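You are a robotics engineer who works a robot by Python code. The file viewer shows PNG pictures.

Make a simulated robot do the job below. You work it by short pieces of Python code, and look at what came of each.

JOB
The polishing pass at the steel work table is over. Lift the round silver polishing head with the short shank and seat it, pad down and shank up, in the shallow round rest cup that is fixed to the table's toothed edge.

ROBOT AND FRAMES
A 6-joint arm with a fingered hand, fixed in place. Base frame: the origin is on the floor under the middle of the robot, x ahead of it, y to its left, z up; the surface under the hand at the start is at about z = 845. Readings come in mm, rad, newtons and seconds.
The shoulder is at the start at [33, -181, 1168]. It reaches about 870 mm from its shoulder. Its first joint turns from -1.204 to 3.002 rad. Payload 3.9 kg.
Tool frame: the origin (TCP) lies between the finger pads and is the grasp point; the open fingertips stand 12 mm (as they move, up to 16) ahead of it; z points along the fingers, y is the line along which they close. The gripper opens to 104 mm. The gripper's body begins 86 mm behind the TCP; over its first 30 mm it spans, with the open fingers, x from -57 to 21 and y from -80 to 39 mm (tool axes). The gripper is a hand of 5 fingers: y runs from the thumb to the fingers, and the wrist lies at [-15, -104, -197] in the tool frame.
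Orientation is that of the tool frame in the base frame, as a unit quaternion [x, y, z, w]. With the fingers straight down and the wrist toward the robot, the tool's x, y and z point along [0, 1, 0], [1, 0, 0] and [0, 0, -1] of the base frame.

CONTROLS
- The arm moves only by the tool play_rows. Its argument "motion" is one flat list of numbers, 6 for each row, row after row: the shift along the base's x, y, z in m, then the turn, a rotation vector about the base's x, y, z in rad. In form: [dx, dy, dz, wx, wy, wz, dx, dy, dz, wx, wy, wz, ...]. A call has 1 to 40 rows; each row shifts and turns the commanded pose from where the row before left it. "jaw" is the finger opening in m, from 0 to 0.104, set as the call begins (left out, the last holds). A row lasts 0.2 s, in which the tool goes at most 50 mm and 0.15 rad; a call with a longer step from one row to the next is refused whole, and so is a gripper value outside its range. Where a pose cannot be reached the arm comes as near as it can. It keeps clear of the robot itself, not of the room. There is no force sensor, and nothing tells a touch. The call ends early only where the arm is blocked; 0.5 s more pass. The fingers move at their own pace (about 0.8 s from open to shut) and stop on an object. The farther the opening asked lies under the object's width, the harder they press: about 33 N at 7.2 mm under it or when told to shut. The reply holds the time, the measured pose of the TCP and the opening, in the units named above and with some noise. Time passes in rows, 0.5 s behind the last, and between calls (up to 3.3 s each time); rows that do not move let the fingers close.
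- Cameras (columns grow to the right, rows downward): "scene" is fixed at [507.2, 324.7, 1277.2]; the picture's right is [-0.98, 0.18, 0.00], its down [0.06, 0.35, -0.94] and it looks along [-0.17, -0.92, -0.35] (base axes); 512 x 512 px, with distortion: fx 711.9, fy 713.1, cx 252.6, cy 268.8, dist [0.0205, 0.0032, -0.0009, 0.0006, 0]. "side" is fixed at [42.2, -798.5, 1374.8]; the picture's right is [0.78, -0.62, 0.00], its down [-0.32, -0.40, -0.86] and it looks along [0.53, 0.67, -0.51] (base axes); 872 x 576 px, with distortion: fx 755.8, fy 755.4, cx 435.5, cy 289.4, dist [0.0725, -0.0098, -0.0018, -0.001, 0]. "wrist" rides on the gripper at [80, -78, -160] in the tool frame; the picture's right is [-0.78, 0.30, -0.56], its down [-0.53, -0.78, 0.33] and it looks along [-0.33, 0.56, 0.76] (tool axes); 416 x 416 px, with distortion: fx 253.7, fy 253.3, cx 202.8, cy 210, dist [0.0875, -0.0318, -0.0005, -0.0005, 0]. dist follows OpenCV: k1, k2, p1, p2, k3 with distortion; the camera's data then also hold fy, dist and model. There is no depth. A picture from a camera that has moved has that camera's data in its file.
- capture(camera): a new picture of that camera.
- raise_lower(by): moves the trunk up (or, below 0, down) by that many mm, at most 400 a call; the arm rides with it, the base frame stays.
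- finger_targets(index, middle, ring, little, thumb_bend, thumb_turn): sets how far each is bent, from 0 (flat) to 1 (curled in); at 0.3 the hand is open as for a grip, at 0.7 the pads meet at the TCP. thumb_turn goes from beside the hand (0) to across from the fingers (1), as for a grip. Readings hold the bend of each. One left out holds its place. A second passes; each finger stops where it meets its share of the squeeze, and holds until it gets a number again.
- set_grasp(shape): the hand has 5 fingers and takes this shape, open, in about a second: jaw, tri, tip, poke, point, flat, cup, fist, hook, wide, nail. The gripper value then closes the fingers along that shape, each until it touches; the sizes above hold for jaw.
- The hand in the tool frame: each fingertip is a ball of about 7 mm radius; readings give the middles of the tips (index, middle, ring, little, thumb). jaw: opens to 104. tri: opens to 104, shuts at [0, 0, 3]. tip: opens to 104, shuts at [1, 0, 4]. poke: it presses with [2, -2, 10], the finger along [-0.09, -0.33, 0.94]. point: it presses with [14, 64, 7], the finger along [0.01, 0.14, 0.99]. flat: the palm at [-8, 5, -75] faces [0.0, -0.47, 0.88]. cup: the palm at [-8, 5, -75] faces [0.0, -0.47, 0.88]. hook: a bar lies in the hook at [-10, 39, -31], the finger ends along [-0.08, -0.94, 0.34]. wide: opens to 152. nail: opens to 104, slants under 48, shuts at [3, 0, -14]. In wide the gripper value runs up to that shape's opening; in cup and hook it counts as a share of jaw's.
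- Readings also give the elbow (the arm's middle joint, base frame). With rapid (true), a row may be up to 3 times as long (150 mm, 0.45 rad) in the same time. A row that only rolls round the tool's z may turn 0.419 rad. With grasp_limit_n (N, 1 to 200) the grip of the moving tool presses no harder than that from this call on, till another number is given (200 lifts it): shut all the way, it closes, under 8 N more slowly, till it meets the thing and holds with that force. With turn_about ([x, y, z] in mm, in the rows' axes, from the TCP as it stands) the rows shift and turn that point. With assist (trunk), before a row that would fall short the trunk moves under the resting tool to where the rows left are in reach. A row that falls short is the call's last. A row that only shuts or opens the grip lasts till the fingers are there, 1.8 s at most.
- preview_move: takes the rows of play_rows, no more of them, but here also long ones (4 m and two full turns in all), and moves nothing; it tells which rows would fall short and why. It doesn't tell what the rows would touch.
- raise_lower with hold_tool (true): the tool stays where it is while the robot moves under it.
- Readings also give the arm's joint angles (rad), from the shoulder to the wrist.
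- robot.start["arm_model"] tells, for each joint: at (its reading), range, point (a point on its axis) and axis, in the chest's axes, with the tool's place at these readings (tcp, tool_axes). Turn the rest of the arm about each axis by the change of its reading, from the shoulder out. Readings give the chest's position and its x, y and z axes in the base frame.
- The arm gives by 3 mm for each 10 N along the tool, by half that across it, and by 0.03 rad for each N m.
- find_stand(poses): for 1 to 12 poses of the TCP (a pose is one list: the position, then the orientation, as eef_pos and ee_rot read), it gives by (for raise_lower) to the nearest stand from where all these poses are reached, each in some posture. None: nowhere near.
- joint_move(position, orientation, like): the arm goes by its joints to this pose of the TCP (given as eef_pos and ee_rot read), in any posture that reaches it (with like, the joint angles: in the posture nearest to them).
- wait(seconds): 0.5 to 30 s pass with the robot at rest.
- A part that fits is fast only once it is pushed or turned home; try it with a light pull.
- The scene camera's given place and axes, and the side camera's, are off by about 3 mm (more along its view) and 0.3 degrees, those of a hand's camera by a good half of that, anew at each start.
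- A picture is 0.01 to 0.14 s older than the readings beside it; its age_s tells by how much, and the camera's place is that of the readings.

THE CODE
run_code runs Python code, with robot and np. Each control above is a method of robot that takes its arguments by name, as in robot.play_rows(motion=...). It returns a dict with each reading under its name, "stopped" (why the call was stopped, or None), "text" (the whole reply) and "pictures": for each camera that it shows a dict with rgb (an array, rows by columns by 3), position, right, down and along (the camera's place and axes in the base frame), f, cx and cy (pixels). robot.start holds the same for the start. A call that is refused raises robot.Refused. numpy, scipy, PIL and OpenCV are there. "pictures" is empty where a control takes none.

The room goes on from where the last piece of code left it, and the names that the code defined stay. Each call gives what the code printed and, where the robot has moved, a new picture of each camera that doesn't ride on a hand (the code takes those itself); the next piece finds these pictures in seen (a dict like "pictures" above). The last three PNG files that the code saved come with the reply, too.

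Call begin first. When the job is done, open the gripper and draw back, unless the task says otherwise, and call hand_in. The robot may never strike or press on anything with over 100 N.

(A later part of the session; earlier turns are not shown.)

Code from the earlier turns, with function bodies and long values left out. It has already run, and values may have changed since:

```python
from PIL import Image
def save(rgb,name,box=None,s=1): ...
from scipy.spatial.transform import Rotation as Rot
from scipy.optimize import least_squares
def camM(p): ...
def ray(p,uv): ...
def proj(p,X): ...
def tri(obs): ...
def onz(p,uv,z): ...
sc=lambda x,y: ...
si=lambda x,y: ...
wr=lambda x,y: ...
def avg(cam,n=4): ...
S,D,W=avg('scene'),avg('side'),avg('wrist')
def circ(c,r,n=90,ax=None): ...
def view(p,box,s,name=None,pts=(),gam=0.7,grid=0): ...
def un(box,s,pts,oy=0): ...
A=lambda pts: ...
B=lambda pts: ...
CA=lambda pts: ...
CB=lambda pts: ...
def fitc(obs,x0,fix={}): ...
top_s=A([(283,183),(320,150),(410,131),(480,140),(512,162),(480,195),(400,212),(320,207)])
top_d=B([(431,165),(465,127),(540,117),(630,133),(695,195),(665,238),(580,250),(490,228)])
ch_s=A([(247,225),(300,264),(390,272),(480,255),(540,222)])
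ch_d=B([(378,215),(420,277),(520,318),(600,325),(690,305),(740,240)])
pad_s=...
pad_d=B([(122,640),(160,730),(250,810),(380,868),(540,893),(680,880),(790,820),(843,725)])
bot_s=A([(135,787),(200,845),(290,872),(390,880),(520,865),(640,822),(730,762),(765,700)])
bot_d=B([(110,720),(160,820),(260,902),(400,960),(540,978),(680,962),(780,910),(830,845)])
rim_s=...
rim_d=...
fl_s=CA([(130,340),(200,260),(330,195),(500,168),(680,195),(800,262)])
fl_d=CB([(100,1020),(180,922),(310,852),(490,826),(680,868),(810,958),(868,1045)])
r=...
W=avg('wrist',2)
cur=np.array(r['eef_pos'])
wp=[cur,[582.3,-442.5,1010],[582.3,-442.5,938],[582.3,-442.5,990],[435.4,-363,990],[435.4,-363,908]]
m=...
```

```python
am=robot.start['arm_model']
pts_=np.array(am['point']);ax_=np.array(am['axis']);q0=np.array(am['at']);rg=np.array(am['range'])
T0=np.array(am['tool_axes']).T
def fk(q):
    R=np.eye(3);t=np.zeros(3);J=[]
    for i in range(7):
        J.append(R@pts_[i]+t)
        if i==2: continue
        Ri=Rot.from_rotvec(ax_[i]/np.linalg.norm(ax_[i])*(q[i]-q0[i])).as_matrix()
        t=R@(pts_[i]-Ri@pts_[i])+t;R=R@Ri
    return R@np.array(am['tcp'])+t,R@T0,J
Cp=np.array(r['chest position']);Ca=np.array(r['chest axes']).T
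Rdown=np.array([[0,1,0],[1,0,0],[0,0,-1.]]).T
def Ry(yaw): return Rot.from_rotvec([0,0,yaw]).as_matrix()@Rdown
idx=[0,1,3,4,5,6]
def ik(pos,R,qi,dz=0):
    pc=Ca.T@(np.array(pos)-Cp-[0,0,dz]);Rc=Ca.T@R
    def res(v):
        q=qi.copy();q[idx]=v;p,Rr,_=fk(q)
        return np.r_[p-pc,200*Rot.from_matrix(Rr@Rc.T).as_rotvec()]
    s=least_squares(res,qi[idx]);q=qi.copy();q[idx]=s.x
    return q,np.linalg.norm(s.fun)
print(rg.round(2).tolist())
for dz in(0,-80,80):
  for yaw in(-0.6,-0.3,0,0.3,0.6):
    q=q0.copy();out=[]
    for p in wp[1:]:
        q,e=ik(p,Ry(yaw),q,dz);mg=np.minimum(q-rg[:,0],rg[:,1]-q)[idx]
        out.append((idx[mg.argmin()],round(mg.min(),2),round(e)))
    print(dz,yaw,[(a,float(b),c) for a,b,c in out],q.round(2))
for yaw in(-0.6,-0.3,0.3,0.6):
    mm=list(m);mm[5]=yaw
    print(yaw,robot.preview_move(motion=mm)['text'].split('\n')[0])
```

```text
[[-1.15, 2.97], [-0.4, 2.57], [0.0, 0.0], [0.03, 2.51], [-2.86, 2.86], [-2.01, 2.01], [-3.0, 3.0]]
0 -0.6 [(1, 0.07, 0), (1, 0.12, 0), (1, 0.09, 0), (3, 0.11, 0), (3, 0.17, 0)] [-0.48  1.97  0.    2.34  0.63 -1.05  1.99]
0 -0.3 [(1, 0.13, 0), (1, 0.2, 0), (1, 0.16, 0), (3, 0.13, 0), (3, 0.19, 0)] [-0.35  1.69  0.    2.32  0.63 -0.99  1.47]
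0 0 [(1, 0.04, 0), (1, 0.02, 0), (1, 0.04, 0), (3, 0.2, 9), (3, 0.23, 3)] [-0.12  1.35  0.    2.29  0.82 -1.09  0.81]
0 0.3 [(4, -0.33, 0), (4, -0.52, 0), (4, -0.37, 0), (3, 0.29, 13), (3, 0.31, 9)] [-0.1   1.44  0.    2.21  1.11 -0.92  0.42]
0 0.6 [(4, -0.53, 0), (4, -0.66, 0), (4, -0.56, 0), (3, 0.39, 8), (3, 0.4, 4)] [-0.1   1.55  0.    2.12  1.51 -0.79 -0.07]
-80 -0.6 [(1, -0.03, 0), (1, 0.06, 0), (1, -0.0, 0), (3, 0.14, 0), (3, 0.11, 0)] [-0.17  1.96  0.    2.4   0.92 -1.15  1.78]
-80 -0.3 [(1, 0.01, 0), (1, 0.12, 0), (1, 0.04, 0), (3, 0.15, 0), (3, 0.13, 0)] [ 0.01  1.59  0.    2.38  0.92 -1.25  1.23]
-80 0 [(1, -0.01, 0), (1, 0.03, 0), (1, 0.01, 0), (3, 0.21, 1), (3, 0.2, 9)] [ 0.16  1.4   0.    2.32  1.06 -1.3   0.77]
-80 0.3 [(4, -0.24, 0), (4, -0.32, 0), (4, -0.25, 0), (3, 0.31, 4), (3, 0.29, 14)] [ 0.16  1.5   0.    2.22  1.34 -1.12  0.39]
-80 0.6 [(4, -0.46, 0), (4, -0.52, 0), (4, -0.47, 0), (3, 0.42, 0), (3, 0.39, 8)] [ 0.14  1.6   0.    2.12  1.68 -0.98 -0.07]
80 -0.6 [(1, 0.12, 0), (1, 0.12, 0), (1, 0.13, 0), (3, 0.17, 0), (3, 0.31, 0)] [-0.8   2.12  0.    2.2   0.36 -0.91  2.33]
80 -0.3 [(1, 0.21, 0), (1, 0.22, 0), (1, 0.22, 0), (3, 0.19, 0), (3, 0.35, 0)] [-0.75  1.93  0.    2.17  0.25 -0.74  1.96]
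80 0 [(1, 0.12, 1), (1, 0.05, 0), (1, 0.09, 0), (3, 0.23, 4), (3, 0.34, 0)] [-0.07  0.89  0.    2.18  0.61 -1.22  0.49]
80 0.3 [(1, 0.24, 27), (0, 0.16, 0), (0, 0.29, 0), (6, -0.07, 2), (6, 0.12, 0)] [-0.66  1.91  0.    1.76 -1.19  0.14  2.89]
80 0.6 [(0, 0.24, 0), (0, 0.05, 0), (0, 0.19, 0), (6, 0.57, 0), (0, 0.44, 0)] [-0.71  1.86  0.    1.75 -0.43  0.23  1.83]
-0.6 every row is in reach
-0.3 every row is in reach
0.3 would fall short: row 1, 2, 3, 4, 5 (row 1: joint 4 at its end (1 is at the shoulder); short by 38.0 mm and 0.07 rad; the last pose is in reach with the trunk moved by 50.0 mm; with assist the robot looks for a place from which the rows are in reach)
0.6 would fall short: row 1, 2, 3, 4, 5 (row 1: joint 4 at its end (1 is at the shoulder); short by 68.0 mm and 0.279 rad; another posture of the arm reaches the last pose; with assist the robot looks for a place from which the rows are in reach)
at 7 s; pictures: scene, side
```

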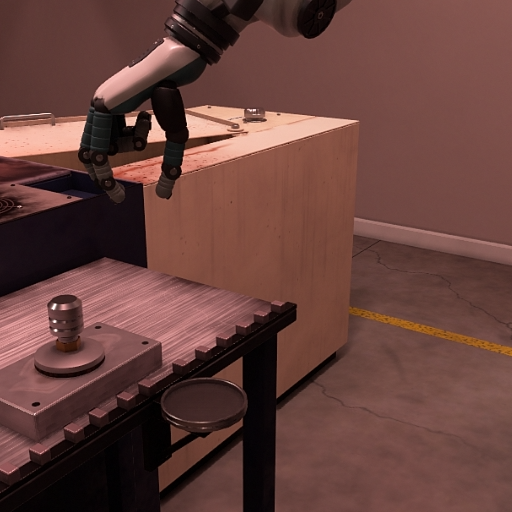

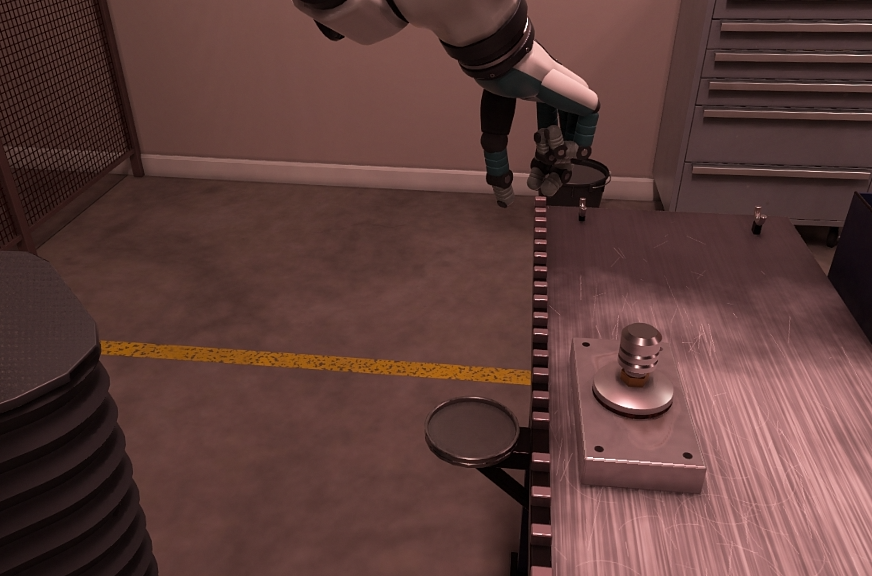

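```python
def smin(q):
    p,R,_=fk(q);J=[]
    for i in idx:
        q2=q.copy();q2[i]+=1e-4;p2,R2,_=fk(q2)
        J.append(np.r_[(p2-p)/1e-4/400,Rot.from_matrix(R2@R.T).as_rotvec()/1e-4])
    return np.linalg.svd(np.array(J))[1][-1]
for dz in(0,40):
 for yaw in(-0.3,-0.4,-0.5,-0.6):
    q=q0.copy();print('dz',dz,'yaw',yaw)
    path=[(cur,yaw/2),(cur,yaw)]+[(p,yaw) for p in [wp[1],wp[2],[582,-442,970],[510,-403,970],[435,-363,970],wp[5]]]
    for p,y in path:
        q,e=ik(p,Ry(y),q,dz);mg=np.minimum(q-rg[:,0],rg[:,1]-q)[idx]
        print('  ',np.round(p),q.round(2),round(mg.min(),2),round(smin(q),3),round(e),(Ca@fk(q)[2][3]+Cp+[0,0,dz]).round())
```

```text
dz 0 yaw -0.3
   [ 493. -359. 1103.] [-0.03  2.36  0.    2.13  1.6  -0.61  1.02] 0.21 0.154 0 [  91. -416. 1396.]
   [ 493. -359. 1103.] [-0.05  2.4   0.    2.15  1.52 -0.66  1.25] 0.17 0.173 0 [  96. -406. 1405.]
   [ 582. -442. 1010.] [-0.52  2.43  0.    1.72  1.55 -0.36  1.12] 0.13 0.102 0 [ 201. -397. 1357.]
   [ 582. -442.  938.] [-0.69  2.36  0.    1.7   1.09 -0.28  1.51] 0.2 0.121 0 [ 219. -414. 1315.]
   [ 582 -442  970] [-0.6   2.38  0.    1.72  1.29 -0.32  1.34] 0.18 0.114 0 [ 210. -409. 1334.]
   [ 510 -403  970] [-0.37  2.11  0.    2.06  0.97 -0.63  1.46] 0.45 0.213 0 [ 134. -466. 1307.]
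   [ 435 -363  970] [-0.05  1.57  0.    2.38  0.86 -1.22  1.25] 0.14 0.058 0 [  63. -513. 1165.]
   [ 435. -363.  908.] [-0.35  1.69  0.    2.32  0.63 -0.99  1.47] 0.19 0.095 0 [  77. -510. 1191.]
dz 0 yaw -0.4
   [ 493. -359. 1103.] [-0.04  2.37  0.    2.14  1.56 -0.63  1.1 ] 0.2 0.161 0 [  92. -413. 1399.]
   [ 493. -359. 1103.] [-0.07  2.44  0.    2.16  1.49 -0.69  1.38] 0.13 0.182 0 [ 101. -395. 1413.]
   [ 582. -442. 1010.] [-0.52  2.44  0.    1.73  1.46 -0.41  1.3 ] 0.12 0.123 0 [ 203. -395. 1358.]
   [ 582. -442.  938.] [-0.69  2.38  0.    1.71  1.06 -0.34  1.64] 0.18 0.143 0 [ 223. -409. 1318.]
   [ 582 -442  970] [-0.61  2.4   0.    1.73  1.24 -0.38  1.49] 0.16 0.136 0 [ 213. -405. 1336.]
   [ 510 -403  970] [-0.38  2.15  0.    2.07  0.95 -0.68  1.6 ] 0.42 0.226 0 [ 142. -459. 1316.]
   [ 435 -363  970] [-0.13  1.72  0.    2.39  0.84 -1.17  1.46] 0.13 0.091 0 [  73. -509. 1208.]
   [ 435. -363.  908.] [-0.4   1.79  0.    2.33  0.61 -1.01  1.66] 0.18 0.118 0 [  93. -505. 1217.]
dz 0 yaw -0.5
   [ 493. -359. 1103.] [-0.04  2.38  0.    2.14  1.54 -0.64  1.18] 0.18 0.168 0 [  94. -410. 1402.]
   [ 493. -359. 1103.] [-0.08  2.49  0.    2.16  1.49 -0.71  1.5 ] 0.08 0.188 0 [ 108. -382. 1422.]
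   [ 582. -442. 1010.] [-0.53  2.46  0.    1.74  1.42 -0.46  1.44] 0.1 0.14 0 [ 207. -389. 1361.]
   [ 582. -442.  938.] [-0.7   2.41  0.    1.72  1.07 -0.4   1.75] 0.15 0.159 0 [ 228. -402. 1322.]
   [ 582 -442  970] [-0.62  2.43  0.    1.74  1.22 -0.43  1.61] 0.14 0.152 0 [ 218. -398. 1339.]
   [ 510 -403  970] [-0.4   2.2   0.    2.08  0.95 -0.72  1.73] 0.37 0.237 0 [ 151. -450. 1325.]
   [ 435 -363  970] [-0.19  1.83  0.    2.39  0.84 -1.15  1.65] 0.12 0.115 0 [  85. -501. 1242.]
   [ 435. -363.  908.] [-0.44  1.88  0.    2.34  0.61 -1.03  1.83] 0.18 0.139 0 [ 110. -497. 1240.]
dz 0 yaw -0.6
   [ 493. -359. 1103.] [-0.05  2.4   0.    2.15  1.52 -0.66  1.25] 0.17 0.173 0 [  96. -406. 1405.]
   [ 493. -359. 1103.] [-0.1   2.55  0.    2.16  1.51 -0.73  1.61] 0.02 0.191 0 [ 115. -367. 1431.]
   [ 582. -442. 1010.] [-0.54  2.5   0.    1.74  1.42 -0.51  1.55] 0.07 0.153 0 [ 213. -381. 1364.]
   [ 582. -442.  938.] [-0.7   2.45  0.    1.73  1.1  -0.46  1.84] 0.12 0.171 0 [ 235. -393. 1325.]
   [ 582 -442  970] [-0.63  2.46  0.    1.74  1.24 -0.48  1.71] 0.1 0.164 0 [ 224. -389. 1343.]
   [ 510 -403  970] [-0.42  2.25  0.    2.08  0.97 -0.75  1.85] 0.31 0.244 0 [ 161. -439. 1335.]
   [ 435 -363  970] [-0.23  1.94  0.    2.39  0.85 -1.14  1.81] 0.12 0.136 0 [  99. -490. 1272.]
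   [ 435. -363.  908.] [-0.48  1.97  0.    2.34  0.63 -1.05  1.99] 0.17 0.157 0 [ 127. -486. 1261.]
dz 40 yaw -0.3
   [ 493. -359. 1103.] [-0.1   2.24  0.    2.17  1.37 -0.64  1.15] 0.33 0.18 0 [ 100. -441. 1404.]
   [ 493. -359. 1103.] [-0.12  2.29  0.    2.19  1.3  -0.69  1.38] 0.27 0.197 0 [ 107. -430. 1415.]
   [ 582. -442. 1010.] [-0.61  2.39  0.    1.72  1.29 -0.32  1.33] 0.18 0.114 0 [ 210. -409. 1374.]
   [ 582. -442.  938.] [-0.8   2.35  0.    1.64  0.82 -0.23  1.77] 0.22 0.124 0 [ 232. -418. 1331.]
   [ 582 -442  970] [-0.71  2.36  0.    1.69  1.03 -0.27  1.56] 0.21 0.123 0 [ 221. -416. 1351.]
   [ 510 -403  970] [-0.49  2.1   0.    2.03  0.8  -0.58  1.61] 0.47 0.202 0 [ 149. -467. 1332.]
   [ 435 -363  970] [-0.24  1.63  0.    2.35  0.72 -1.08  1.37] 0.16 0.079 0 [  68. -512. 1218.]
   [ 435. -363.  908.] [-0.55  1.8   0.    2.26  0.45 -0.85  1.69] 0.26 0.122 0 [ 103. -504. 1251.]
dz 40 yaw -0.4
   [ 493. -359. 1103.] [-0.1   2.25  0.    2.17  1.34 -0.66  1.23] 0.31 0.187 0 [ 102. -438. 1407.]
   [ 493. -359. 1103.] [-0.14  2.34  0.    2.19  1.29 -0.72  1.51] 0.23 0.204 0 [ 113. -420. 1425.]
   [ 582. -442. 1010.] [-0.61  2.4   0.    1.73  1.24 -0.37  1.49] 0.16 0.135 0 [ 213. -404. 1376.]
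   [ 582. -442.  938.] [-0.8   2.37  0.    1.66  0.84 -0.3   1.86] 0.19 0.147 0 [ 236. -412. 1335.]
   [ 582 -442  970] [-0.71  2.38  0.    1.7   1.02 -0.34  1.69] 0.19 0.145 0 [ 225. -410. 1354.]
   [ 510 -403  970] [-0.51  2.14  0.    2.04  0.79 -0.64  1.74] 0.43 0.221 0 [ 158. -460. 1339.]
   [ 435 -363  970] [-0.3   1.75  0.    2.36  0.7  -1.07  1.57] 0.16 0.105 0 [  82. -507. 1250.]
   [ 435. -363.  908.] [-0.59  1.88  0.    2.27  0.44 -0.89  1.85] 0.25 0.142 0 [ 119. -497. 1267.]
dz 40 yaw -0.5
   [ 493. -359. 1103.] [-0.11  2.27  0.    2.18  1.32 -0.68  1.31] 0.29 0.192 0 [ 104. -435. 1411.]
   [ 493. -359. 1103.] [-0.16  2.39  0.    2.2   1.29 -0.75  1.63] 0.17 0.209 0 [ 121. -407. 1436.]
   [ 582. -442. 1010.] [-0.62  2.43  0.    1.74  1.22 -0.43  1.61] 0.14 0.152 0 [ 218. -398. 1379.]
   [ 582. -442.  938.] [-0.8   2.4   0.    1.68  0.88 -0.36  1.94] 0.16 0.166 0 [ 242. -404. 1338.]
   [ 582 -442  970] [-0.72  2.41  0.    1.71  1.03 -0.4   1.79] 0.16 0.162 0 [ 231. -403. 1357.]
   [ 510 -403  970] [-0.52  2.19  0.    2.05  0.8  -0.68  1.86] 0.38 0.241 0 [ 167. -452. 1348.]
   [ 435 -363  970] [-0.35  1.85  0.    2.36  0.69 -1.08  1.75] 0.15 0.128 0 [  98. -500. 1278.]
   [ 435. -363.  908.] [-0.62  1.95  0.    2.27  0.46 -0.94  2.01] 0.24 0.161 0 [ 136. -488. 1283.]
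dz 40 yaw -0.6
   [ 493. -359. 1103.] [-0.12  2.29  0.    2.19  1.3  -0.69  1.38] 0.27 0.197 0 [ 107. -430. 1415.]
   [ 493. -359. 1103.] [-0.18  2.45  0.    2.2   1.31 -0.76  1.75] 0.11 0.211 0 [ 129. -391. 1447.]
   [ 582. -442. 1010.] [-0.63  2.46  0.    1.74  1.24 -0.48  1.71] 0.1 0.163 0 [ 224. -389. 1383.]
   [ 582. -442.  938.] [-0.81  2.44  0.    1.69  0.94 -0.42  2.  ] 0.13 0.178 0 [ 249. -395. 1342.]
   [ 582 -442  970] [-0.72  2.44  0.    1.72  1.07 -0.45  1.87] 0.12 0.173 0 [ 238. -394. 1361.]
   [ 510 -403  970] [-0.54  2.24  0.    2.06  0.83 -0.72  1.97] 0.32 0.259 0 [ 178. -441. 1357.]
   [ 435 -363  970] [-0.38  1.95  0.    2.37  0.71 -1.09  1.92] 0.15 0.147 0 [ 115. -489. 1303.]
   [ 435. -363.  908.] [-0.64  2.03  0.    2.28  0.49 -0.97  2.15] 0.23 0.179 0 [ 153. -478. 1298.]
at 7 s; pictures: none, as the robot has not moved
```

```python
YAW=-0.45;RG=Ry(YAW)
last=r
def pose(n=3):
    rs=[robot.capture(camera='wrist') for _ in range(n)]
    return np.mean([x['eef_pos'] for x in rs],0),Rot.from_quat([x['ee_rot'] for x in rs]).mean().as_matrix()
def go(p,R=None,step=15,rstep=0.05,tail=1,**kw):
    global last
    p0,R0=pose()
    d=np.array(p,float)-p0
    w=np.zeros(3) if R is None else Rot.from_matrix(R@R0.T).as_rotvec()
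    n=int(max(1,np.ceil(np.linalg.norm(d)/step),np.ceil(np.linalg.norm(w)/rstep)))
    wt=np.ones(n)
    if n>=4: wt=np.r_[0.35,0.7,np.ones(n-2),0.7,0.35]
    wt/=wt.sum()
    m=[float(v) for k in wt for v in np.r_[d/1000*k,w*k]]+[0.]*6*tail
    last=robot.play_rows(motion=m,**kw)
    rep();return last
def rel(d,step=8,tail=1,**kw):
    global last
    d=np.array(d,float);n=int(max(1,np.ceil(np.linalg.norm(d)/step)))
    wt=np.ones(n)
    if n>=4: wt=np.r_[0.35,0.7,np.ones(n-2),0.7,0.35]
    wt/=wt.sum()
    m=[float(v) for k in wt for v in np.r_[d/1000*k,0,0,0]]+[0.]*6*tail
    last=robot.play_rows(motion=m,**kw);rep();return last
def rep():
    p1,R1=pose()
    print('pos',p1.round(1),'rot err',Rot.from_matrix(R1@RG.T).as_rotvec().round(4),'grip',last['grip_width'],'stopped',last['stopped'],'q',last['joint angles'])
go([493,-360,1040],RG,jaw=0.08)
go([435.4,-363,990],RG)
W1=avg('wrist');S1=avg('scene',2);D1=avg('side',2);pose1=pose();tips1=np.array(last['fingertips'])
print(last['text'])
view(W1,(0,0,416,416),2,'w.png',[circ([435.4,-362.9,862],46),circ([582.5,-442.4,960.6],13.7),circ([582.5,-442.4,894],39.4)],gam=1)
```

```text
Traceback (most recent call last):
  File "code9", line 30, in <module>
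    go([493,-360,1040],RG,jaw=0.08)
    ~~^^^^^^^^^^^^^^^^^^^^^^^^^^^^^
  File "code9", line 9, in go
    p0,R0=pose()
          ~~~~^^
  File "code9", line 6, in pose
    return np.mean([x['eef_pos'] for x in rs],0),Rot.from_quat([x['ee_rot'] for x in rs]).mean().as_matrix()
                    ~^^^^^^^^^^^
KeyError: 'eef_pos'
at 7 s; pictures: none, as the robot has not moved
```

```python
c=robot.capture(camera='wrist');print(c.keys(),c['text'])
def pose(n=1):
    return np.array(last['eef_pos'],float),Rot.from_quat(last['ee_rot']).as_matrix()
go([493,-360,1040],RG,jaw=0.08)
go([435.4,-363,990],RG)
W1=avg('wrist');S1=avg('scene',2);D1=avg('side',2);pose1=pose();tips1=np.array(last['fingertips'])
print(last['text'])
view(W1,(0,0,416,416),2,'w.png',[circ([435.4,-362.9,862],46),circ([582.5,-442.4,960.6],13.7),circ([582.5,-442.4,894],39.4)],gam=1)
```

```text
dict_keys(['stopped', 'text', 'taken', 'pictures']) taken
pos [ 490.6 -358.6 1040.9] rot err [ 0.0028 -0.0006 -0.0008] grip 79.0 stopped None q [-0.185, 2.327, 0.0, 2.218, 1.185, -0.752, 1.644]
pos [ 437.3 -363.1  991.4] rot err [-0.0049  0.004   0.0009] grip 79.0 stopped None q [-0.105, 1.847, 0.0, 2.4, 0.92, -1.15, 1.559]
clock: 11.8
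eef_pos: [437.3, -363.1, 991.4]
ee_rot: [0.847, 0.532, -0.003, 0.001]
grip_width: 79.0
shape: tri
bend: [0.39, 0.39, 0.95, 0.96, 0.4, 0.99]
fingertips: [[8.9, 47.1, 3.6], [-8.8, 47.4, 3.2], [-25.8, -7.4, -54.8], [-36.0, -7.5, -62.3], [-0.5, -48.3, 2.8]]
joint angles: [-0.105, 1.847, 0.0, 2.4, 0.92, -1.15, 1.559]
elbow: [80.4, -497.9, 1250.5]
joints allow a turn about the tool's z of: [0.698, -0.175]
trunk travel left (down, up): [-275.0, 182.0]
chest position: [-5.9, -4.6, 1170.5]
chest axes: [[0.996, 0.0003, -0.0889], [0.0, 1.0, 0.0037], [0.0889, -0.0037, 0.996]]
at 12 s; pictures: scene, side, w.png
```

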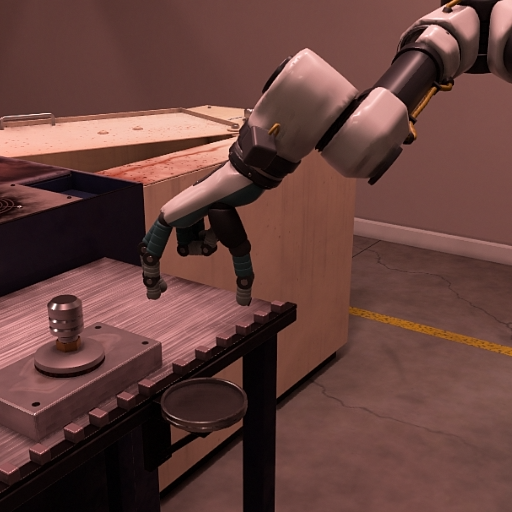

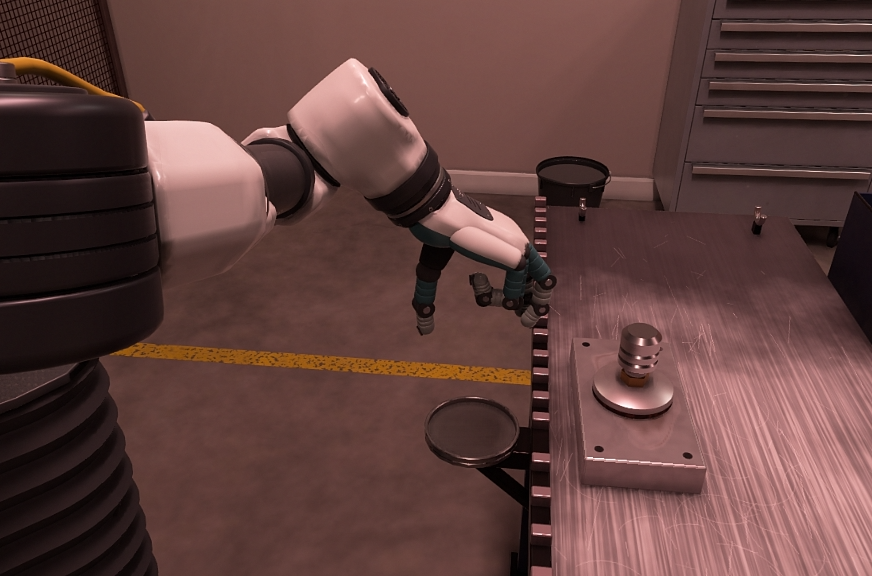

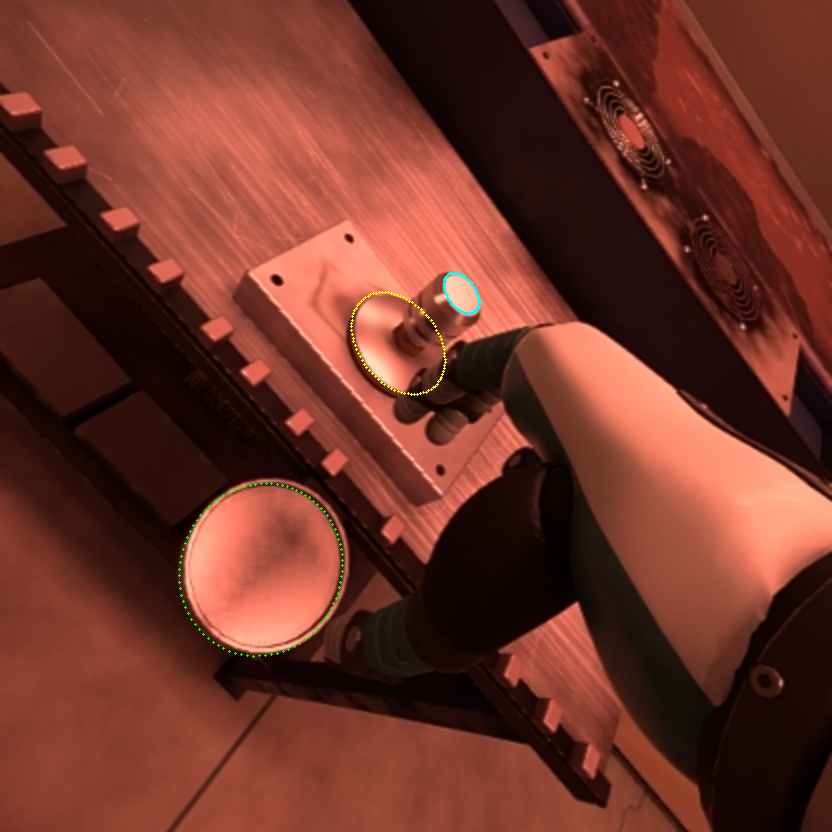

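```python
def tipsw(): 
    p,R=pose();return p+np.array(last['fingertips'])@R.T
def balls(p,T,r=7):
    out=[]
    for t in T:
        out.append(circ(t,r,24,ax=t-np.array(p['position'])))
    return out
T=tipsw()[[0,1,4]]
a=view(S1,(130,250,270,320),8,None,balls(S1,T));b=view(D1,(405,280,565,350),7,None,balls(D1,T))
Image.fromarray(np.vstack([a,b])).save('a.png')
view(W1,(80,230,190,340),9,'b.png',[circ([435.4,-362.9,862],46)],gam=1)
go([582.5,-442.4,1000],RG)
W2=avg('wrist');S2=avg('scene',2);D2=avg('side',2);pose2=pose();tips2=np.array(last['fingertips'])
view(W2,(0,0,416,416),2,'w.png',[circ([435.4,-362.9,862],46),circ([582.5,-442.4,960.6],13.7),circ([582.5,-442.4,894],39.4)],gam=1)
```

```text
pos [ 581.9 -443.7  999.6] rot err [-0.0051 -0.0032  0.0009] grip 79.0 stopped None q [-0.531, 2.433, 0.0, 1.761, 1.346, -0.443, 1.442]
at 16 s; pictures: scene, side, a.png, b.png, w.png
```

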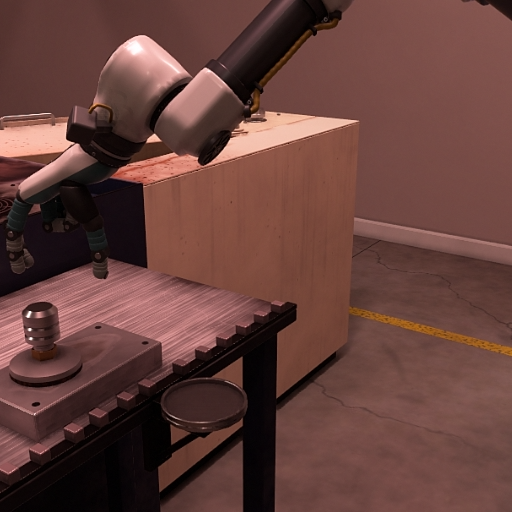

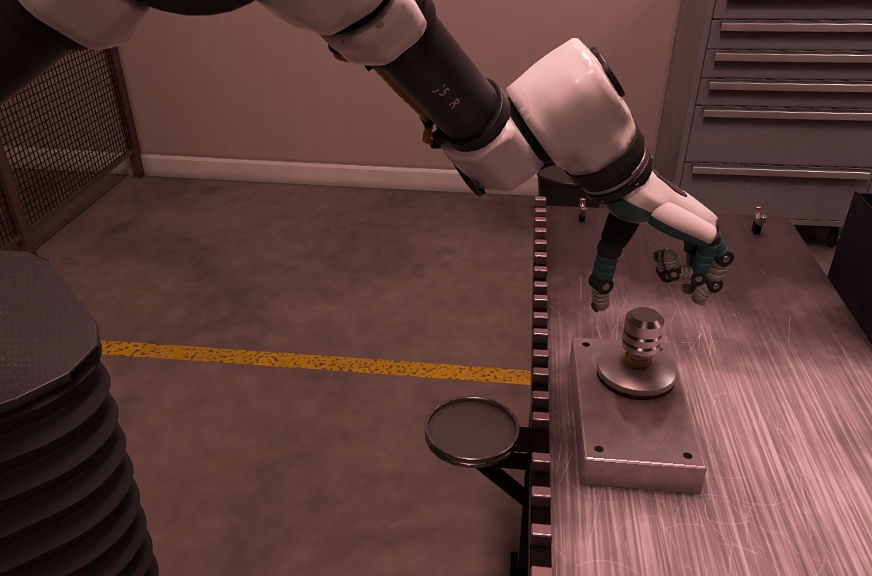

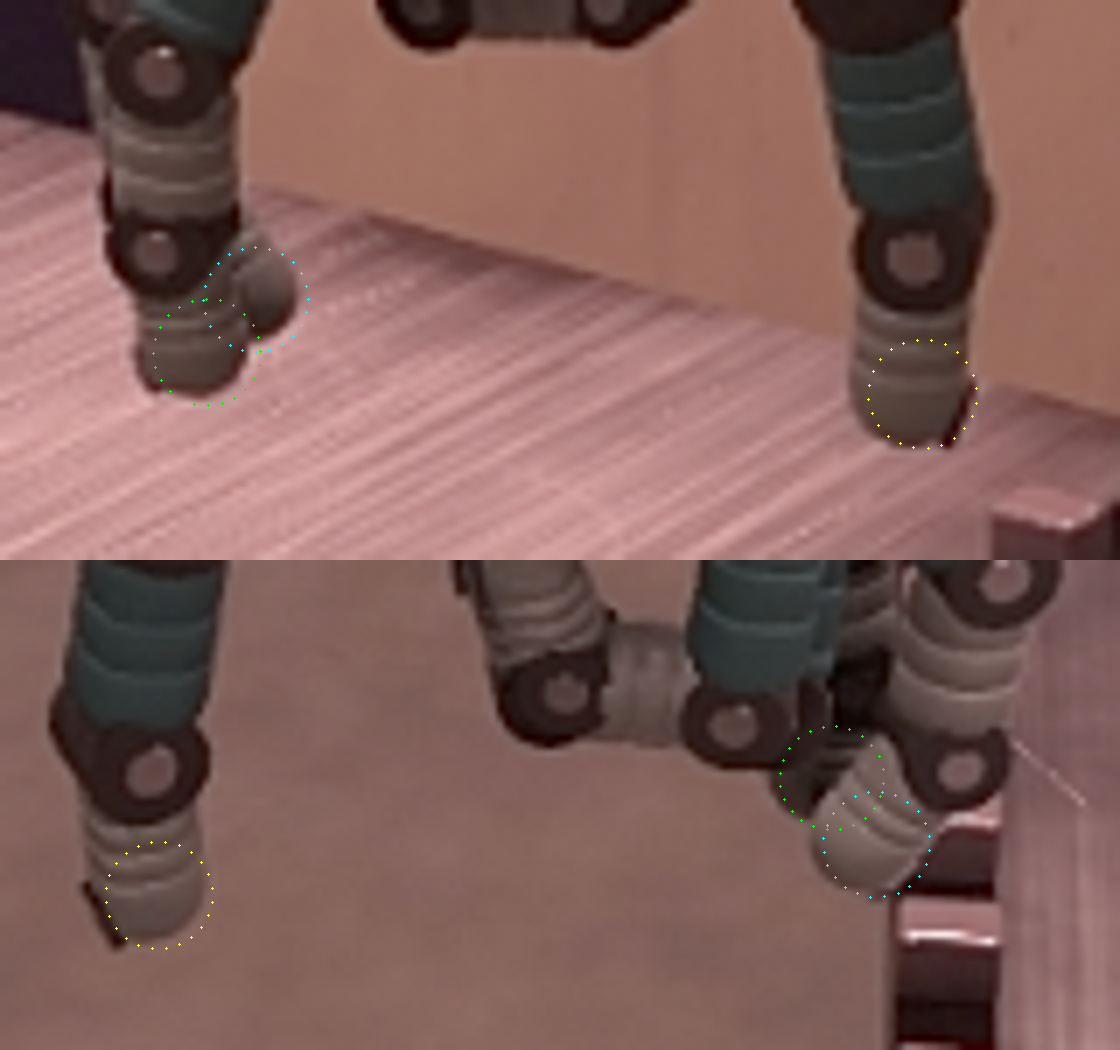

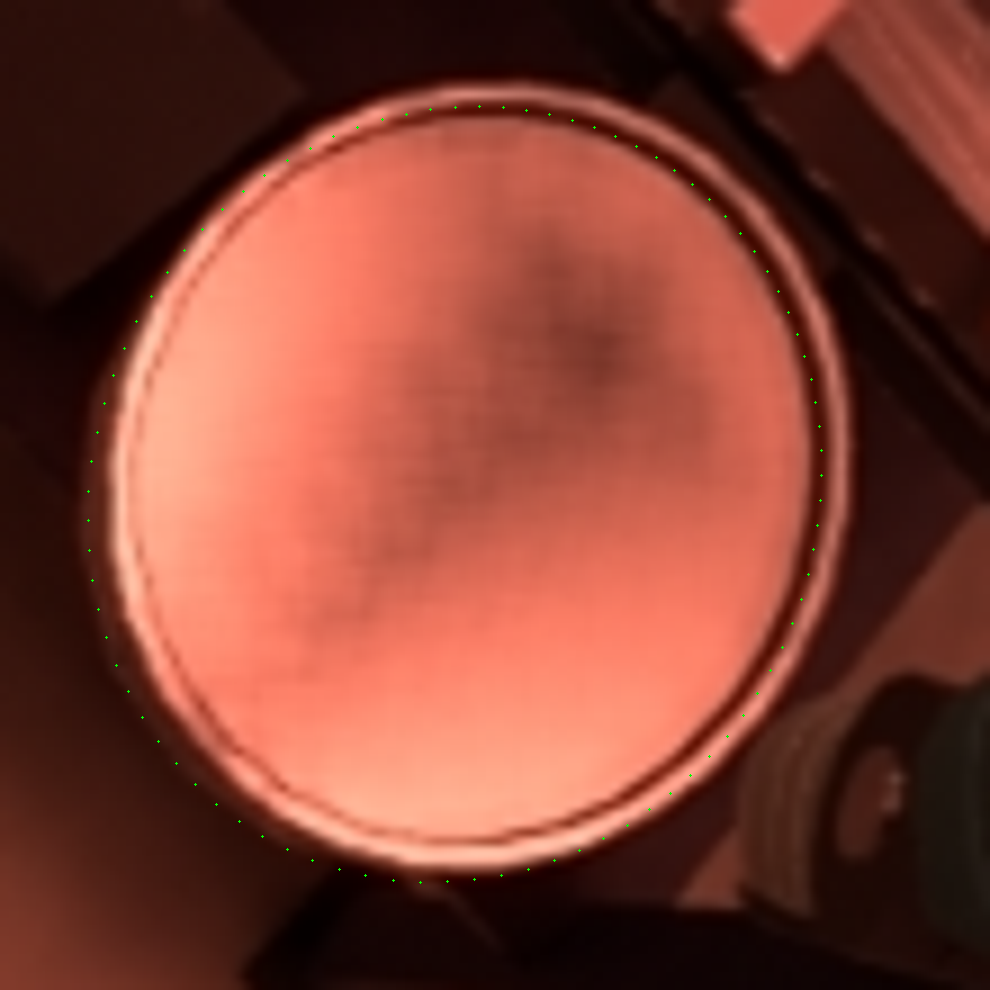

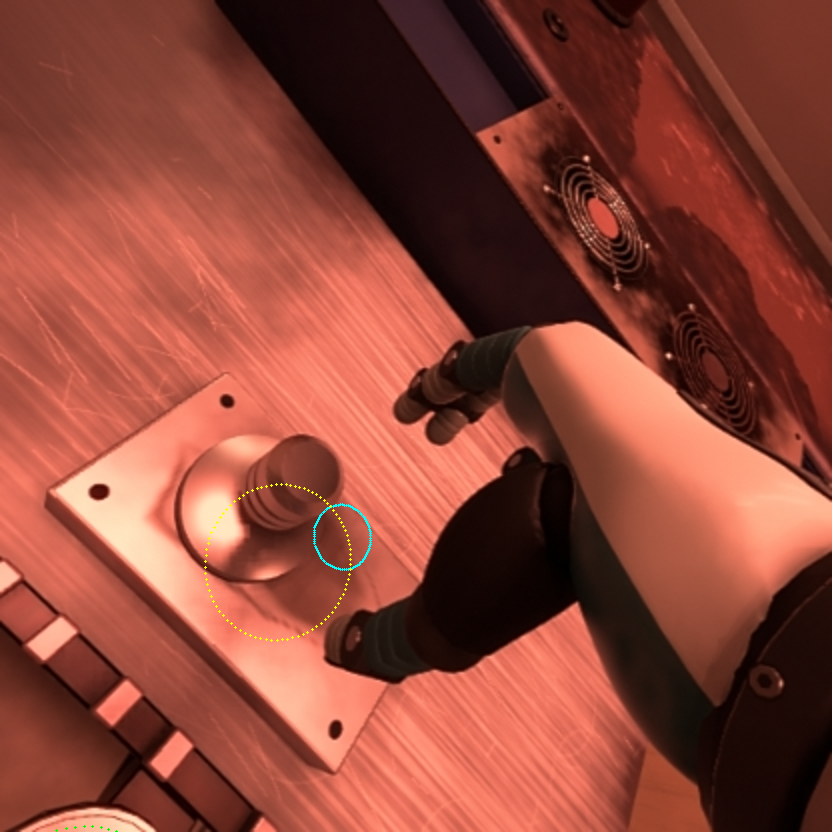

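```python
ims=[]
for i in range(4):
    d=robot.capture(camera='side')['pictures']['side'];s=robot.capture(camera='scene')['pictures']['scene']
    ims.append(np.vstack([view(d,(580,290,700,420),3,None,[circ([582.5,-442.4,960.6],13.7)]),view(s,(0,280,120,400),3,None,[circ([582.5,-442.4,960.6],13.7)])]))
    last=robot.wait(seconds=2.0);print(last['clock'],last['eef_pos'])
Image.fromarray(np.hstack(ims)).save('a.png')
S3,D3,W3=avg('scene'),avg('side'),avg('wrist')
view(S3,(0,285,110,395),9,'b.png');view(D3,(585,295,695,410),9,'c.png')
```

```text
17.8 [581.9, -443.6, 999.4]
19.8 [581.9, -443.6, 999.4]
21.8 [581.9, -443.6, 999.4]
23.8 [581.9, -443.6, 999.4]
at 24 s; pictures: scene, side, a.png, b.png, c.png
```

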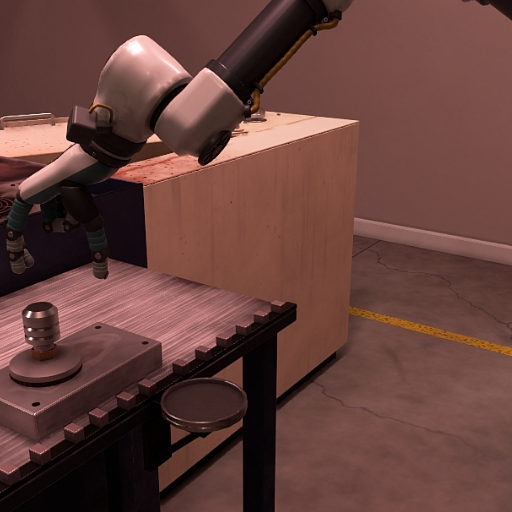

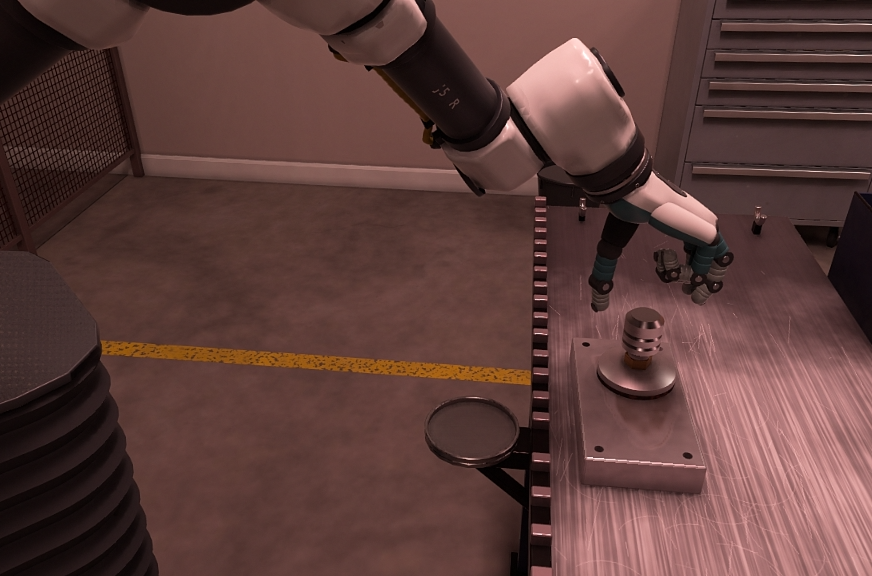

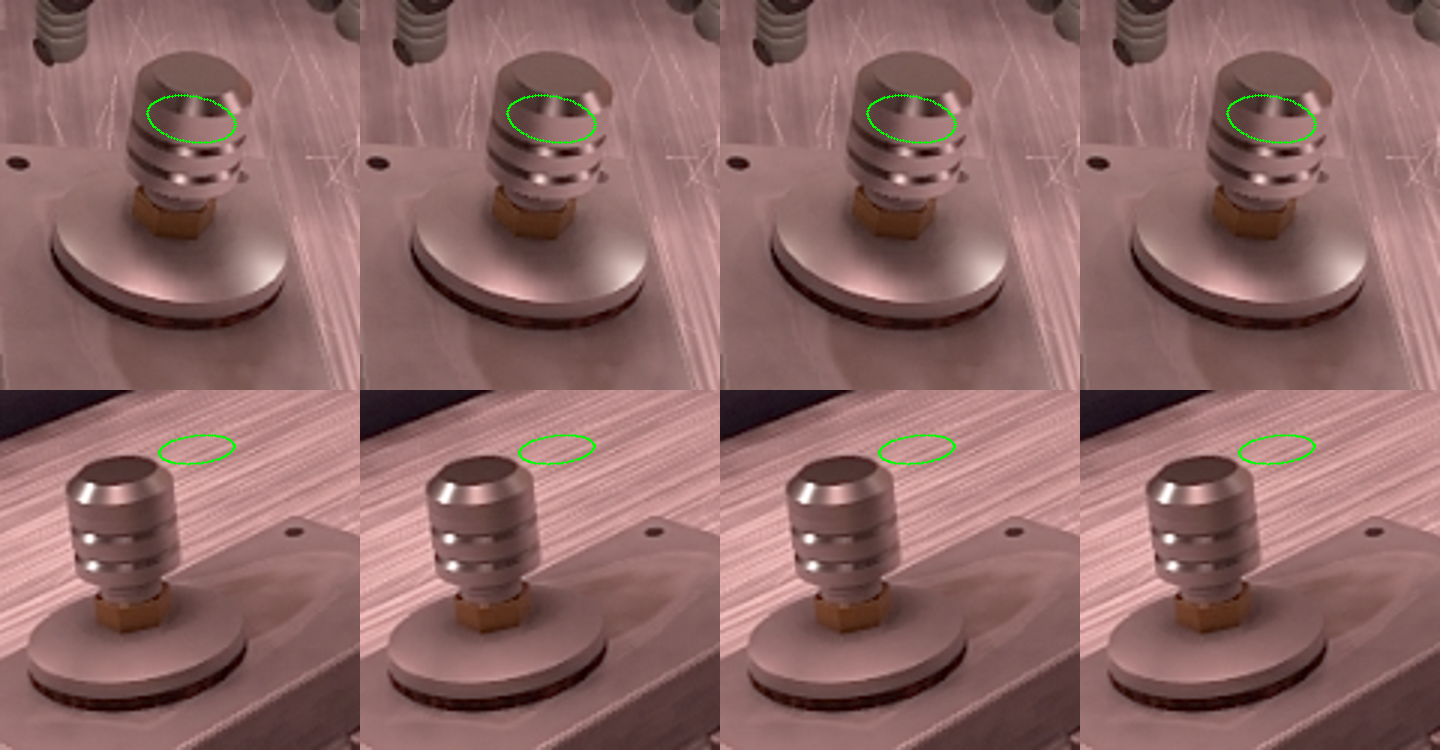

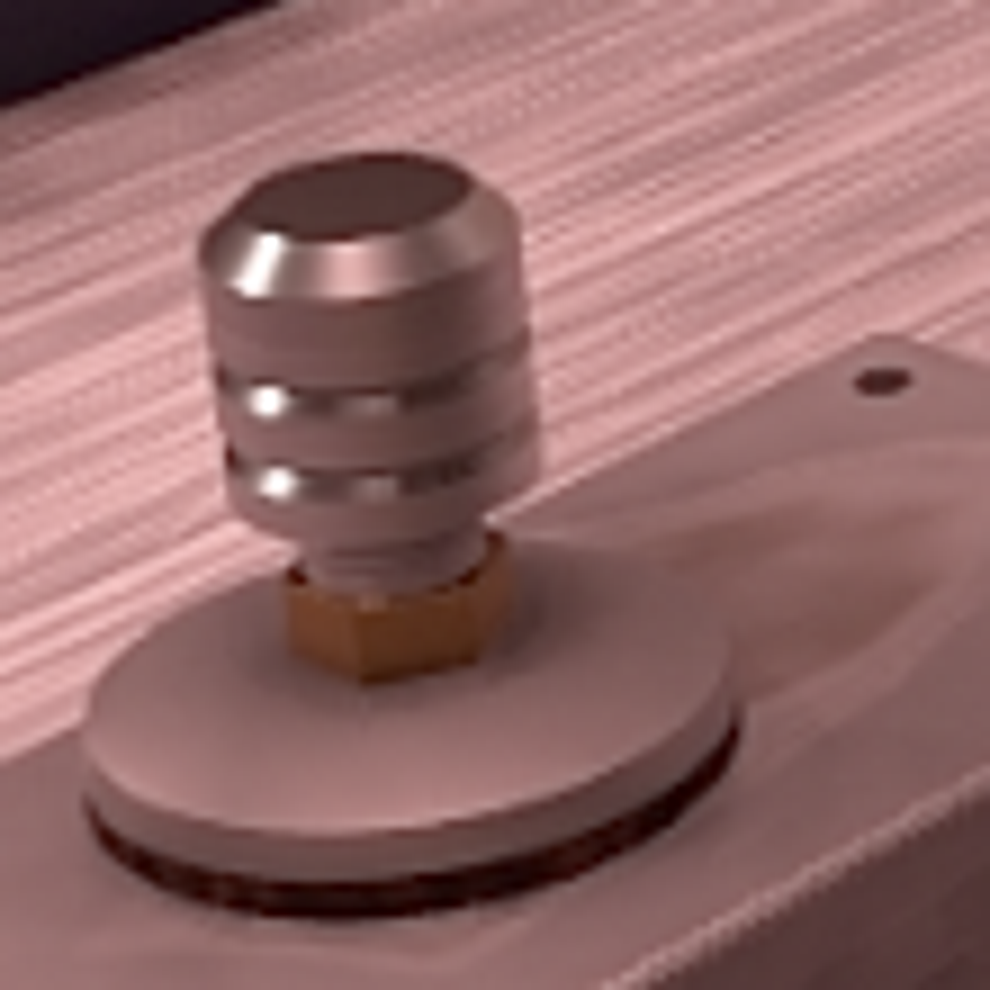

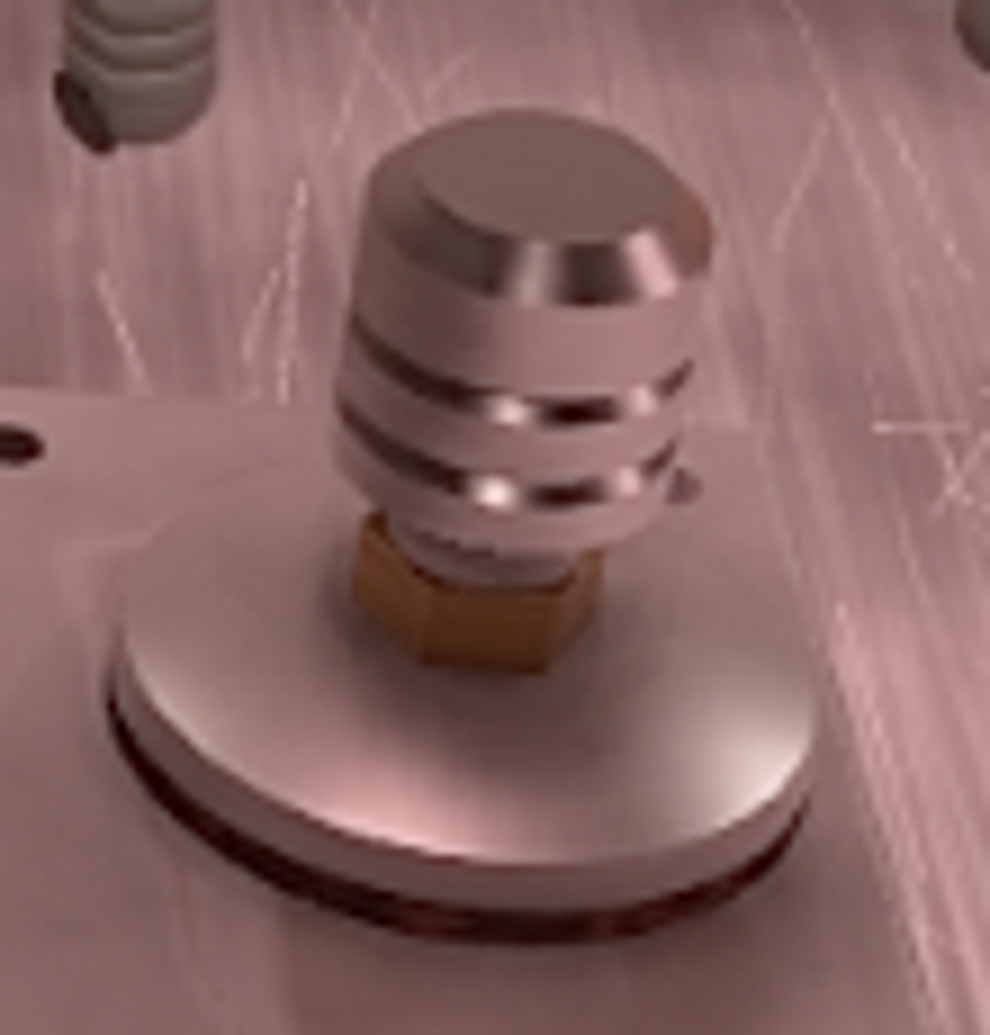

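```python
A=lambda pts:un((0,285),9,pts);B=lambda pts:un((585,295),9,pts)
top_s=A([(240,205),(280,168),(370,152),(440,161),(474,185),(440,220),(350,238),(280,232)])
top_d=B([(420,160),(455,120),(530,110),(610,128),(672,190),(645,230),(565,240),(475,218)])
bot_s=A([(85,815),(150,878),(240,908),(340,917),(480,900),(600,857),(700,790),(742,725)])
bot_d=B([(108,700),(155,795),(260,875),(390,927),(530,943),(660,928),(760,878),(805,815)])
def off(p,du,dv):
    q=dict(p);q['cx']=p['cx']+du;q['cy']=p['cy']+dv;return q
So=lambda p:off(p,-1.7,-1.0);Do=lambda p:off(p,-1.0,-0.7)
for nm,a,b,x0 in[('top',top_s,top_d,[605,-420,960,14]),('bot',bot_s,bot_d,[605,-420,881,40]),('rim',rim_s,rim_d,[435,-363,861,45]),('floor',fl_s,fl_d,[435,-363,855,43])]:
    print(nm,fitc([(S,a),(D,b)],x0),fitc([(So(S),a),(Do(D),b)],x0))
H=fitc([(So(S),top_s),(Do(D),top_d)],[605,-420,960,14])[0][:3]
view(W3,(75,205,185,305),9,'a.png',[circ(H,13.7),circ(H-[0,0,66.3],39.4)],gam=1)
T=tipsw()[[0,1,4]]
a=view(So(S3),(0,230,140,300),8,None,balls(S3,T));b=view(Do(D3),(580,255,740,325),7,None,balls(D3,T))
Image.fromarray(np.vstack([a,b])).save('b.png')
view(W3,(150,165,270,350),6,'c.png',balls(W3,T))
```

```text
top (array([ 607.81, -426.09,  960.53,   13.67]), np.float64(0.87)) (array([ 607.37, -426.74,  959.58,   13.61]), np.float64(0.25))
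bot (array([ 608.21, -426.18,  883.6 ,   40.21]), np.float64(1.03)) (array([ 607.81, -426.77,  882.33,   39.98]), np.float64(0.31))
rim (array([ 435.4 , -362.87,  862.04,   46.05]), np.float64(0.83)) (array([ 435.11, -363.13,  860.97,   46.06]), np.float64(0.48))
floor (array([ 435.44, -361.97,  856.6 ,   44.6 ]), np.float64(0.85)) (array([ 435.4 , -362.24,  855.72,   44.31]), np.float64(0.24))
at 24 s; pictures: a.png, b.png, c.png
```

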